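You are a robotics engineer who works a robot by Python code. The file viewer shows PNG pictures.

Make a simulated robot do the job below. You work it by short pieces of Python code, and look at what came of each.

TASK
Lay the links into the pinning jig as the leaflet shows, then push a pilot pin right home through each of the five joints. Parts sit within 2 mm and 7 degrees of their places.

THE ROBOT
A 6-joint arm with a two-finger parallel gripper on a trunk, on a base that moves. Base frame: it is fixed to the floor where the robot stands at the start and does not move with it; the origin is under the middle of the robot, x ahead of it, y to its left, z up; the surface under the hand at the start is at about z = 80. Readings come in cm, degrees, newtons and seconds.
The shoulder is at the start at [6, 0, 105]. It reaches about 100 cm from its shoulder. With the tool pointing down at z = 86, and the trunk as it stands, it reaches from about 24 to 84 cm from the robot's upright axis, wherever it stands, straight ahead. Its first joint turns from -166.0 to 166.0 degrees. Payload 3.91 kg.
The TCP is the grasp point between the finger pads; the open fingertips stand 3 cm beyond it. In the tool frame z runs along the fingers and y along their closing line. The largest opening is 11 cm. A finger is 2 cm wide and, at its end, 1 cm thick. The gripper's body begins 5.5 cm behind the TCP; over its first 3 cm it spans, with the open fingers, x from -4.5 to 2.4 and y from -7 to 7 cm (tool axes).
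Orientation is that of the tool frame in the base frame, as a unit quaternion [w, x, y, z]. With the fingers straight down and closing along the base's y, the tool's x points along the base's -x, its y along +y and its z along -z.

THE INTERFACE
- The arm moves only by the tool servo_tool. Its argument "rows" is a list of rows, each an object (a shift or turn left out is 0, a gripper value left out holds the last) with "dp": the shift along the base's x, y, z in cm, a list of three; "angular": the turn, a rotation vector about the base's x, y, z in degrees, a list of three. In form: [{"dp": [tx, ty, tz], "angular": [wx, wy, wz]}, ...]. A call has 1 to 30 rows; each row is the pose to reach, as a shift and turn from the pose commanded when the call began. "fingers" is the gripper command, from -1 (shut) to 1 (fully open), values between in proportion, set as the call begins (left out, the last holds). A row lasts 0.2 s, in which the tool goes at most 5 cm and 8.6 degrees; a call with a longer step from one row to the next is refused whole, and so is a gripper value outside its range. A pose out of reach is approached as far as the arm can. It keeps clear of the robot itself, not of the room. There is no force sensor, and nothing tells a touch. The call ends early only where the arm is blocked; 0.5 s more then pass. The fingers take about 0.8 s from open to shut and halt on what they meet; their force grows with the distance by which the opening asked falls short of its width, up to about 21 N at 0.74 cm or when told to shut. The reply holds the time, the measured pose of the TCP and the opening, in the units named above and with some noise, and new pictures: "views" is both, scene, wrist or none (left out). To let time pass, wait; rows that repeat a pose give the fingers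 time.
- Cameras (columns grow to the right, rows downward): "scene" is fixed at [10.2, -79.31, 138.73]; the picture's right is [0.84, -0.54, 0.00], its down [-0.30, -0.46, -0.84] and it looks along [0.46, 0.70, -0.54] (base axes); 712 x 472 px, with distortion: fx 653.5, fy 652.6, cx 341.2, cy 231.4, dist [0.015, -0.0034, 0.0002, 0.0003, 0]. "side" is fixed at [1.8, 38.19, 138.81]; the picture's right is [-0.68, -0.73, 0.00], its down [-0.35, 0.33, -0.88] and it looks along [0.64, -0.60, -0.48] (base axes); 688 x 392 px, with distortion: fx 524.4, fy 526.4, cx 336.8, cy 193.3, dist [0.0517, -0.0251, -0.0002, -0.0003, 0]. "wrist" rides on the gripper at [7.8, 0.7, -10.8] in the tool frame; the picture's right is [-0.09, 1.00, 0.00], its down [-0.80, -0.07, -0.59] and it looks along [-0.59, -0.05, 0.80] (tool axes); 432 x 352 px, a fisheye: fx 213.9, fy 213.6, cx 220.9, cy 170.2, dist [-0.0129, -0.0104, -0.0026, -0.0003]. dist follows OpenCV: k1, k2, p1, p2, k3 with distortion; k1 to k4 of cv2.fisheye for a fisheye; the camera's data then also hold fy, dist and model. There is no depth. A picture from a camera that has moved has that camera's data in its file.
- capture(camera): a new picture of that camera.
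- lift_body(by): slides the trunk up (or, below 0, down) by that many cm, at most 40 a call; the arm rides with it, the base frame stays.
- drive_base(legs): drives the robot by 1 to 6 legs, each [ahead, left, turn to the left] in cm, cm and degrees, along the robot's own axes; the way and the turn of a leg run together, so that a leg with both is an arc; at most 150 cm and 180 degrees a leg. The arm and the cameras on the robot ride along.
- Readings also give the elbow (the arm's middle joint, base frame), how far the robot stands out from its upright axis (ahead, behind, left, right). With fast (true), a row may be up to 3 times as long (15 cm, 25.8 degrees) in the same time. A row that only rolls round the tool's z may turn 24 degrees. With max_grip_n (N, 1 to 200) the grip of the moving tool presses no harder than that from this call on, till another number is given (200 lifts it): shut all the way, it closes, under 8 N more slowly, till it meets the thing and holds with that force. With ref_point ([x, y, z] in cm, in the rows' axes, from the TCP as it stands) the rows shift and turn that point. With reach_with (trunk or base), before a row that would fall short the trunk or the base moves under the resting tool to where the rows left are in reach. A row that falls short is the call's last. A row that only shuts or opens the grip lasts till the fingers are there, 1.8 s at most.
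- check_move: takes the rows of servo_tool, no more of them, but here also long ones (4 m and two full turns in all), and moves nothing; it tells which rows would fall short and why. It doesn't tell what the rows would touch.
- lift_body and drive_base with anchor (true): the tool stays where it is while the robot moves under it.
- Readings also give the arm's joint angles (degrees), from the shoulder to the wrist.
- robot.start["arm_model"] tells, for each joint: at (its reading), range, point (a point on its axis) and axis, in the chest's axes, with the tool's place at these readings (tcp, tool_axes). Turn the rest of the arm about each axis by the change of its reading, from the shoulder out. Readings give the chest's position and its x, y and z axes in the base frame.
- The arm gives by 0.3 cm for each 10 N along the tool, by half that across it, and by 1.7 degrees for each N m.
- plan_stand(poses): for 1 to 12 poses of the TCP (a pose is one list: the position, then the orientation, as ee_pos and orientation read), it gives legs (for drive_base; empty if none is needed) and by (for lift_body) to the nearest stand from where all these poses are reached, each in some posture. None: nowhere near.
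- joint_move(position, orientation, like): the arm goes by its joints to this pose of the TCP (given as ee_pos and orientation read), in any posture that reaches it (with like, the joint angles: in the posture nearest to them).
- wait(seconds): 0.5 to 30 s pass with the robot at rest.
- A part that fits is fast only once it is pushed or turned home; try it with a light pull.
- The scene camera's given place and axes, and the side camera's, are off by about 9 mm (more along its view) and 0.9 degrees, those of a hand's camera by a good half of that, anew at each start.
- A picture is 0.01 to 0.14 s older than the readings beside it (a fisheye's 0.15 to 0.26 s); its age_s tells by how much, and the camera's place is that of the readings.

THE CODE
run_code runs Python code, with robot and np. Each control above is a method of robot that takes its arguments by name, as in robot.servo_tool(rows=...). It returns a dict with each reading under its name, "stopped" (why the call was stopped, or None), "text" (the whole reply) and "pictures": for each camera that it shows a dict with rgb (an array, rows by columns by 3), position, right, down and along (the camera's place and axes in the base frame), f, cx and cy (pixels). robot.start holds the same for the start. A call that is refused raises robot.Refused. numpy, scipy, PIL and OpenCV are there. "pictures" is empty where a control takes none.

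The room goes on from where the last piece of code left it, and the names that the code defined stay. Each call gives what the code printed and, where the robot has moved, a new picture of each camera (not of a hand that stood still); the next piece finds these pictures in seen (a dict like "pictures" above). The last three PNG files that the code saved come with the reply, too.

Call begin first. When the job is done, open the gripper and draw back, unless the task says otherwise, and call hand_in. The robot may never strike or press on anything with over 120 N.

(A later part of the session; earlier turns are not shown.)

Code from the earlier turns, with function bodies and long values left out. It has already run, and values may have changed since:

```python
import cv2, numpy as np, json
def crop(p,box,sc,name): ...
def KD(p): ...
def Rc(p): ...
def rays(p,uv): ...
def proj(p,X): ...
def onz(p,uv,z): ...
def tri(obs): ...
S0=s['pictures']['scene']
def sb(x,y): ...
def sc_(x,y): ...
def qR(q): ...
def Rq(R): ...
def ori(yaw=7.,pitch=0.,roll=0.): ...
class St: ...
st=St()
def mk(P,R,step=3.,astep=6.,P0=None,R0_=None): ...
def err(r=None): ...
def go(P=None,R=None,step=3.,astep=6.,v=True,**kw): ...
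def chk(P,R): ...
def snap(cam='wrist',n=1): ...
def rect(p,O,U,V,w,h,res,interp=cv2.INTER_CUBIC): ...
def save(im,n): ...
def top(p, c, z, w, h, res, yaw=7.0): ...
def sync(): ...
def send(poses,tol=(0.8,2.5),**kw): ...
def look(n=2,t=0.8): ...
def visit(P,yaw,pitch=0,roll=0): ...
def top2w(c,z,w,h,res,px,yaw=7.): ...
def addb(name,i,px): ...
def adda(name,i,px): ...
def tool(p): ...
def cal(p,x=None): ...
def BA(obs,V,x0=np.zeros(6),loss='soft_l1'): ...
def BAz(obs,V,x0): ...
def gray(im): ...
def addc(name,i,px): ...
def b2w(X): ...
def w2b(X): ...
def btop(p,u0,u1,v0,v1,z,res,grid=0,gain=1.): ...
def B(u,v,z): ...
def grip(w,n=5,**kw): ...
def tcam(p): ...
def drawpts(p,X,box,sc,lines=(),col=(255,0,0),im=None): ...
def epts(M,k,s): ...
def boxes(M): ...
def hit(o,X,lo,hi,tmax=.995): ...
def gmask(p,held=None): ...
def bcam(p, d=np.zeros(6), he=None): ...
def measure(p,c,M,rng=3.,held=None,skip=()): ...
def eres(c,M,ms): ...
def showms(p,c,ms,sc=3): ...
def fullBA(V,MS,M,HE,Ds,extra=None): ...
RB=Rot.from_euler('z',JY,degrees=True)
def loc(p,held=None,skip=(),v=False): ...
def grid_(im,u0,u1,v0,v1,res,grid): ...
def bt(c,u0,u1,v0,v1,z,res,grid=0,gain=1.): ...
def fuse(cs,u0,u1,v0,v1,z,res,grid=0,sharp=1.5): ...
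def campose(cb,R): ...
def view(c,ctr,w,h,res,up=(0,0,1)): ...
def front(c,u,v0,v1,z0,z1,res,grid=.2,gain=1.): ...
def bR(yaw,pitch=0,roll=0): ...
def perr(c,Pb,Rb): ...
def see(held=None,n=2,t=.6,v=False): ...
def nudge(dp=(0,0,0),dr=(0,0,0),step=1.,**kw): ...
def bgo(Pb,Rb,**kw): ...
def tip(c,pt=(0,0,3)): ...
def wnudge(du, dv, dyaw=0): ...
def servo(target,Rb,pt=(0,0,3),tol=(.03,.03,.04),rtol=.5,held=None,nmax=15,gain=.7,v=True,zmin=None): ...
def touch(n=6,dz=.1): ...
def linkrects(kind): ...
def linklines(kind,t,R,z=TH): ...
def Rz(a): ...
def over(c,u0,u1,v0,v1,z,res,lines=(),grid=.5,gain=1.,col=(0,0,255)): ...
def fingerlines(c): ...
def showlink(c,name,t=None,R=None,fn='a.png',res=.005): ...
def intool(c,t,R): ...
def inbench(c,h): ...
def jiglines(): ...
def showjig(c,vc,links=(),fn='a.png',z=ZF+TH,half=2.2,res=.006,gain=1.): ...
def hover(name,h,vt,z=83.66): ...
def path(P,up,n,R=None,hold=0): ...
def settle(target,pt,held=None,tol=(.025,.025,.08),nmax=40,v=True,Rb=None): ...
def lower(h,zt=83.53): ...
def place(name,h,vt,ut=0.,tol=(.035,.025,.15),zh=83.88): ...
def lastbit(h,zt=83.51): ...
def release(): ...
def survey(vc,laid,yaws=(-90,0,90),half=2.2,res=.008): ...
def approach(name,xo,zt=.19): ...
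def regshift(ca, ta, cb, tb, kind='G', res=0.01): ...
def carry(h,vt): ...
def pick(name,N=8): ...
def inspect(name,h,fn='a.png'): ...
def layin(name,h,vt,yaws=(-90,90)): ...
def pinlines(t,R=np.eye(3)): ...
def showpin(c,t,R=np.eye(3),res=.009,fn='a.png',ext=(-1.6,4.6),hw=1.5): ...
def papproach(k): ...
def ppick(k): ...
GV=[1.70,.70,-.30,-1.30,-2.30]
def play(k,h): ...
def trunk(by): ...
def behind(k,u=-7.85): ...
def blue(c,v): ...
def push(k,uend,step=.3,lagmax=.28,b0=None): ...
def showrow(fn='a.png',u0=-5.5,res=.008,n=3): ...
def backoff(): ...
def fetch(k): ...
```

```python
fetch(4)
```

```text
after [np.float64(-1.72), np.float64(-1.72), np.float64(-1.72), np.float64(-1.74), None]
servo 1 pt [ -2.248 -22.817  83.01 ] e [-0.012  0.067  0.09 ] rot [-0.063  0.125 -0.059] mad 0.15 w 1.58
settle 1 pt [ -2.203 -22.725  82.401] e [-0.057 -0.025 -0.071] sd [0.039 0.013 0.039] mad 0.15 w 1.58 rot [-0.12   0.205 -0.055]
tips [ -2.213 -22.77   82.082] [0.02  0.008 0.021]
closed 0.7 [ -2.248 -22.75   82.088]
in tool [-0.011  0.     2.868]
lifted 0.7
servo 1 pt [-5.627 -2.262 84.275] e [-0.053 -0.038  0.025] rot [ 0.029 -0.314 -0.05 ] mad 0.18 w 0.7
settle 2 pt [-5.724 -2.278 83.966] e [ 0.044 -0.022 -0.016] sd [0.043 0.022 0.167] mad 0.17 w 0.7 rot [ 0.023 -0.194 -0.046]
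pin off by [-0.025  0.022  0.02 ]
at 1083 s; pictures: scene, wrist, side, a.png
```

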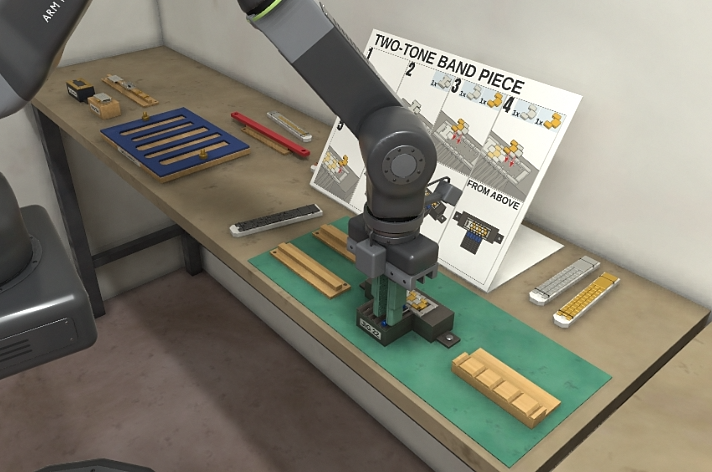

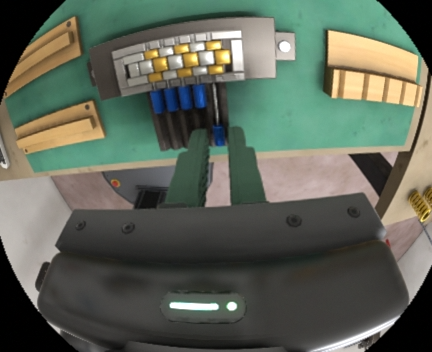

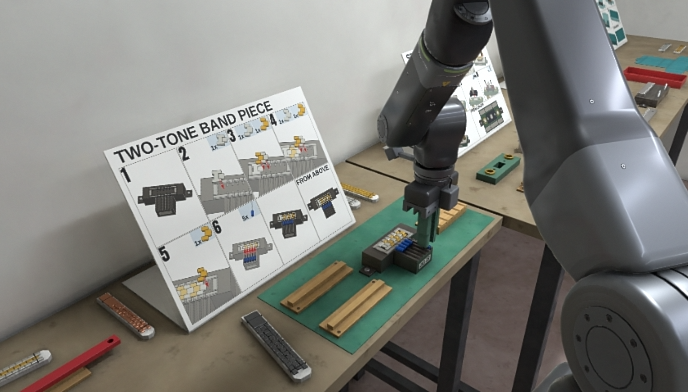

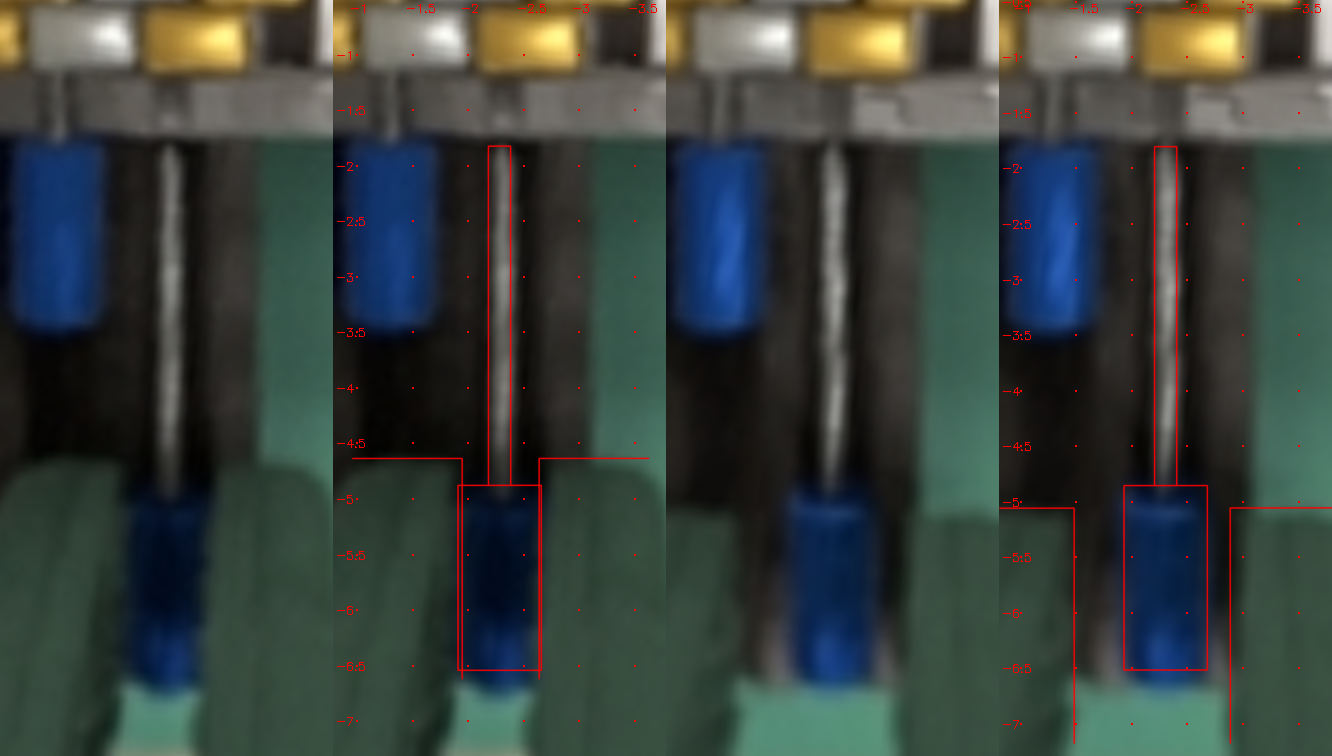

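```python
c=behind(4); push(4,-4.1)
if tip(st.c)[0]>-4.4:
    backoff(); grip(6)
    fin=[]
    for (u,v,y) in ((-8.8,0,-180),(-6,0,-180),(-1.2,-6.5,-90),(5.5,-1,0)):
        bgo([*w2b(st.P)[:2],89],RB.inv()*st.R); bgo([u,v,89],bR(y if y!=-180 else -179.9)); bgo([u,v,87.5],bR(y if y!=-180 else -179.9)); fin.append(see(n=4)); print([blue(fin[-1],v) for v in GV])
    save(np.vstack([np.hstack([bt(c,-4,2.2,-4.5,4.5,83.45,.011,.5) for c in fin[i:i+2]]) for i in (0,2)]),'a.png')
```

```text
servo 1 pt [-7.839 -2.302 83.992] e [-0.011  0.002  0.008] rot [-0.103 -0.338 -0.021] mad 0.15 w 0.0
settle 1 pt [-7.808 -2.353 83.294] e [-0.042  0.053  0.006] sd [0.031 0.069 0.057] mad 0.14 w 0.0 rot [-0.077 -0.275 -0.03 ]
tips [-7.595 -2.401 83.218] lag 0.09 handle front -4.88 mad 0.14
tips [-7.292 -2.455 83.217] lag 0.08 handle front -4.66 mad 0.14
tips [-6.878 -2.287 83.238] lag -0.03 handle front -4.27 mad 0.19
tips [-6.662 -2.265 83.286] lag 0.05 handle front -4.06 mad 0.18
tips [-6.309 -2.223 83.3  ] lag 0.00 handle front -3.68 mad 0.20
tips [-6.016 -2.286 83.336] lag 0.01 handle front -3.42 mad 0.18
tips [-5.706 -2.337 83.367] lag -0.00 handle front -3.1 mad 0.17
tips [-5.573 -2.352 83.368] lag 0.17 handle front -2.94 mad 0.17
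tips [-5.174 -2.344 83.222] lag 0.07 handle front -2.55 mad 0.15
tips [-4.84  -2.344 83.342] lag 0.03 handle front -2.22 mad 0.17
tips [-4.584 -2.379 83.359] lag 0.08 handle front -1.98 mad 0.22
tips [-4.324 -2.268 83.398] lag 0.12 handle front -1.74 mad 0.16
tips [-4.307 -2.303 83.331] lag 0.21 handle front -1.72 mad 0.13
after [np.float64(-1.72), np.float64(-1.72), np.float64(-1.72), np.float64(-1.72), np.float64(-1.74)]
[np.float64(-1.76), np.float64(-1.76), np.float64(-1.76), np.float64(-1.76), np.float64(-1.76)]
[np.float64(-1.76), np.float64(-1.81), np.float64(-1.78), np.float64(-1.78), np.float64(-1.78)]
[np.float64(-1.8), np.float64(-1.81), np.float64(-1.81), np.float64(-1.81), np.float64(-1.81)]
[np.float64(-1.76), np.float64(-1.76), np.float64(-1.76), np.float64(-1.76), np.float64(-1.78)]
at 1127 s; pictures: scene, wrist, side, a.png
```

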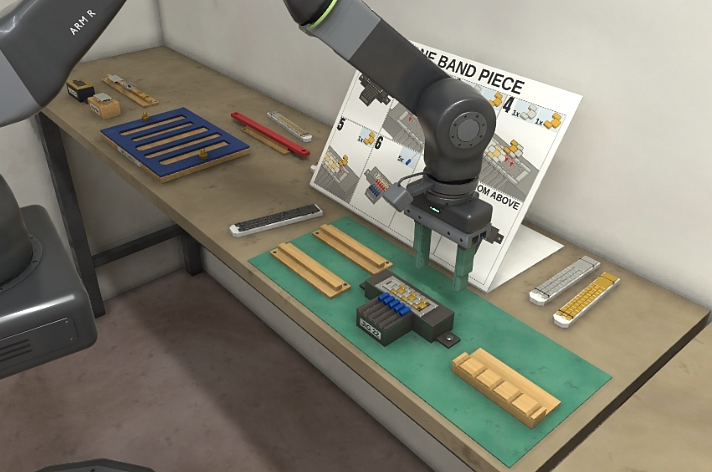

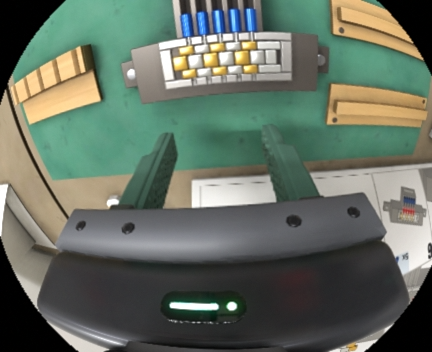

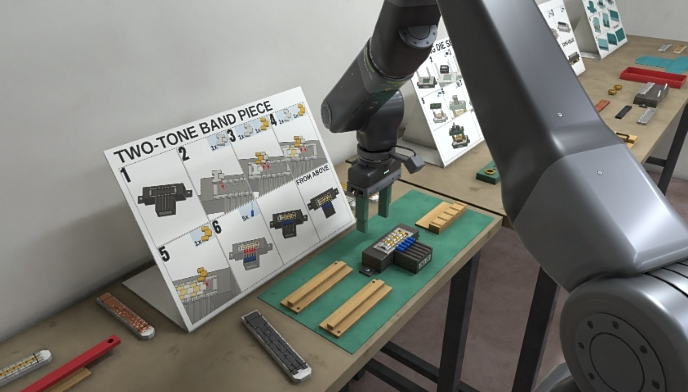

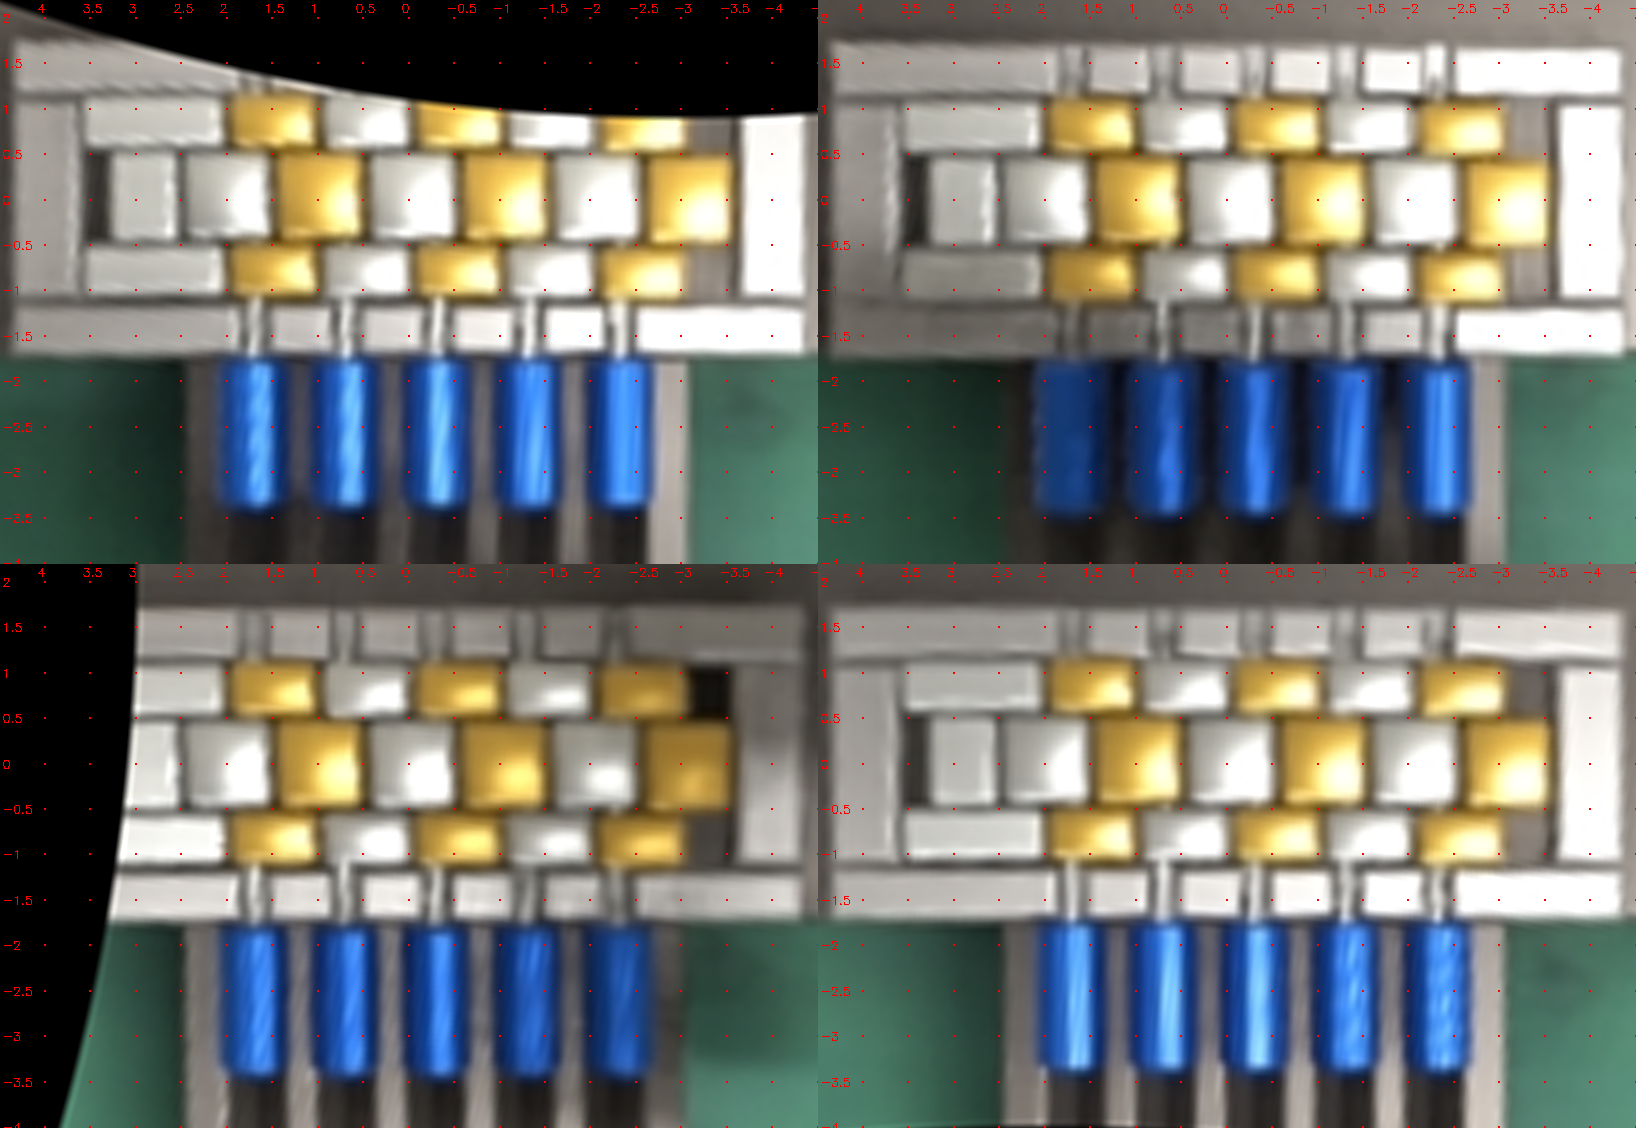

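```python
bgo([3,0,96],bR(0)); grip(11,max_grip_n=200); go([46,8,106],ori(0),v=False); st.r=robot.wait(seconds=2)
p=snap('scene',3); print(st.r['ee_pos'],st.r['width'])
a=cv2.resize(S0['rgb'][170:470,210:650],None,fx=1.8,fy=1.8,interpolation=cv2.INTER_CUBIC); b=cv2.resize(p['rgb'][170:470,210:650],None,fx=1.8,fy=1.8,interpolation=cv2.INTER_CUBIC)
save(np.hstack([a,b]),'a.png')
```

```text
[45.96, 7.96, 105.89] 11.02
at 1135 s; pictures: scene, wrist, side, a.png
```

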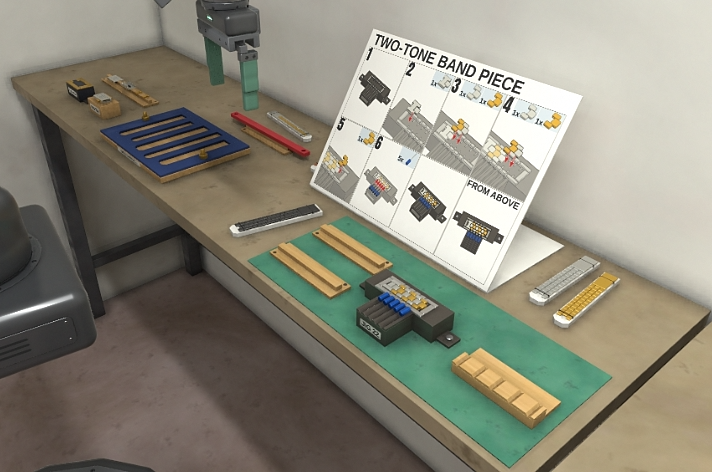

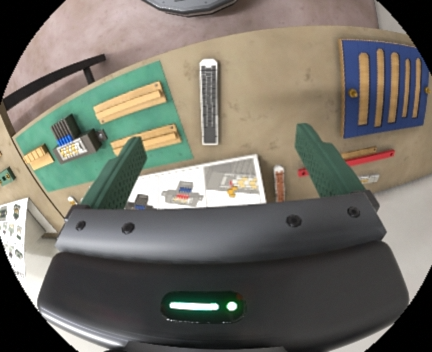

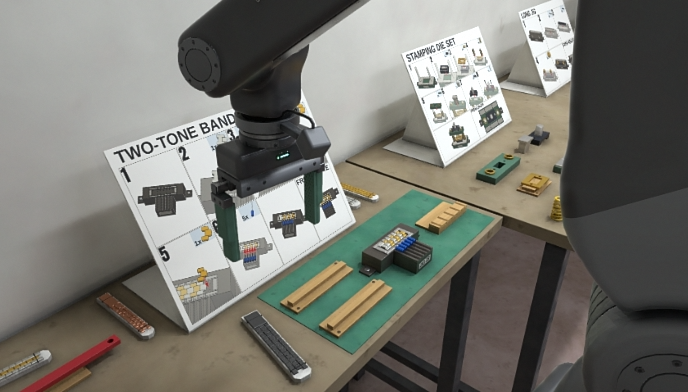

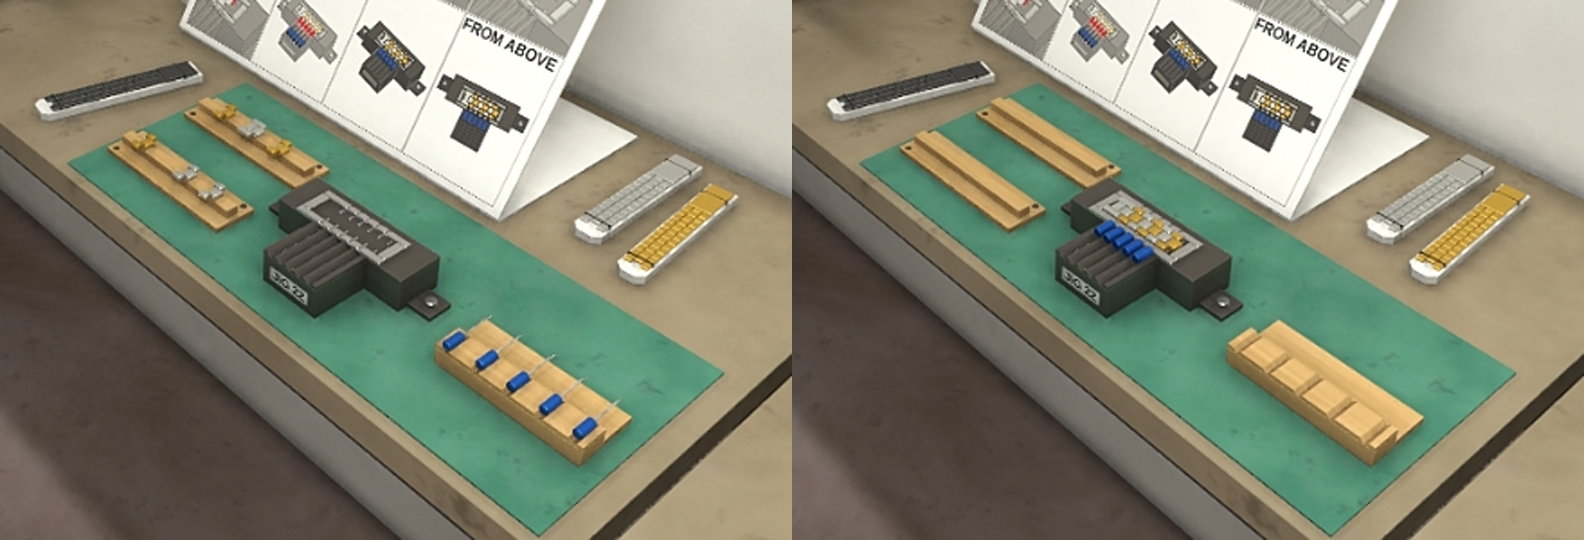

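Request:
hand_in()

```text
Handed in.
```

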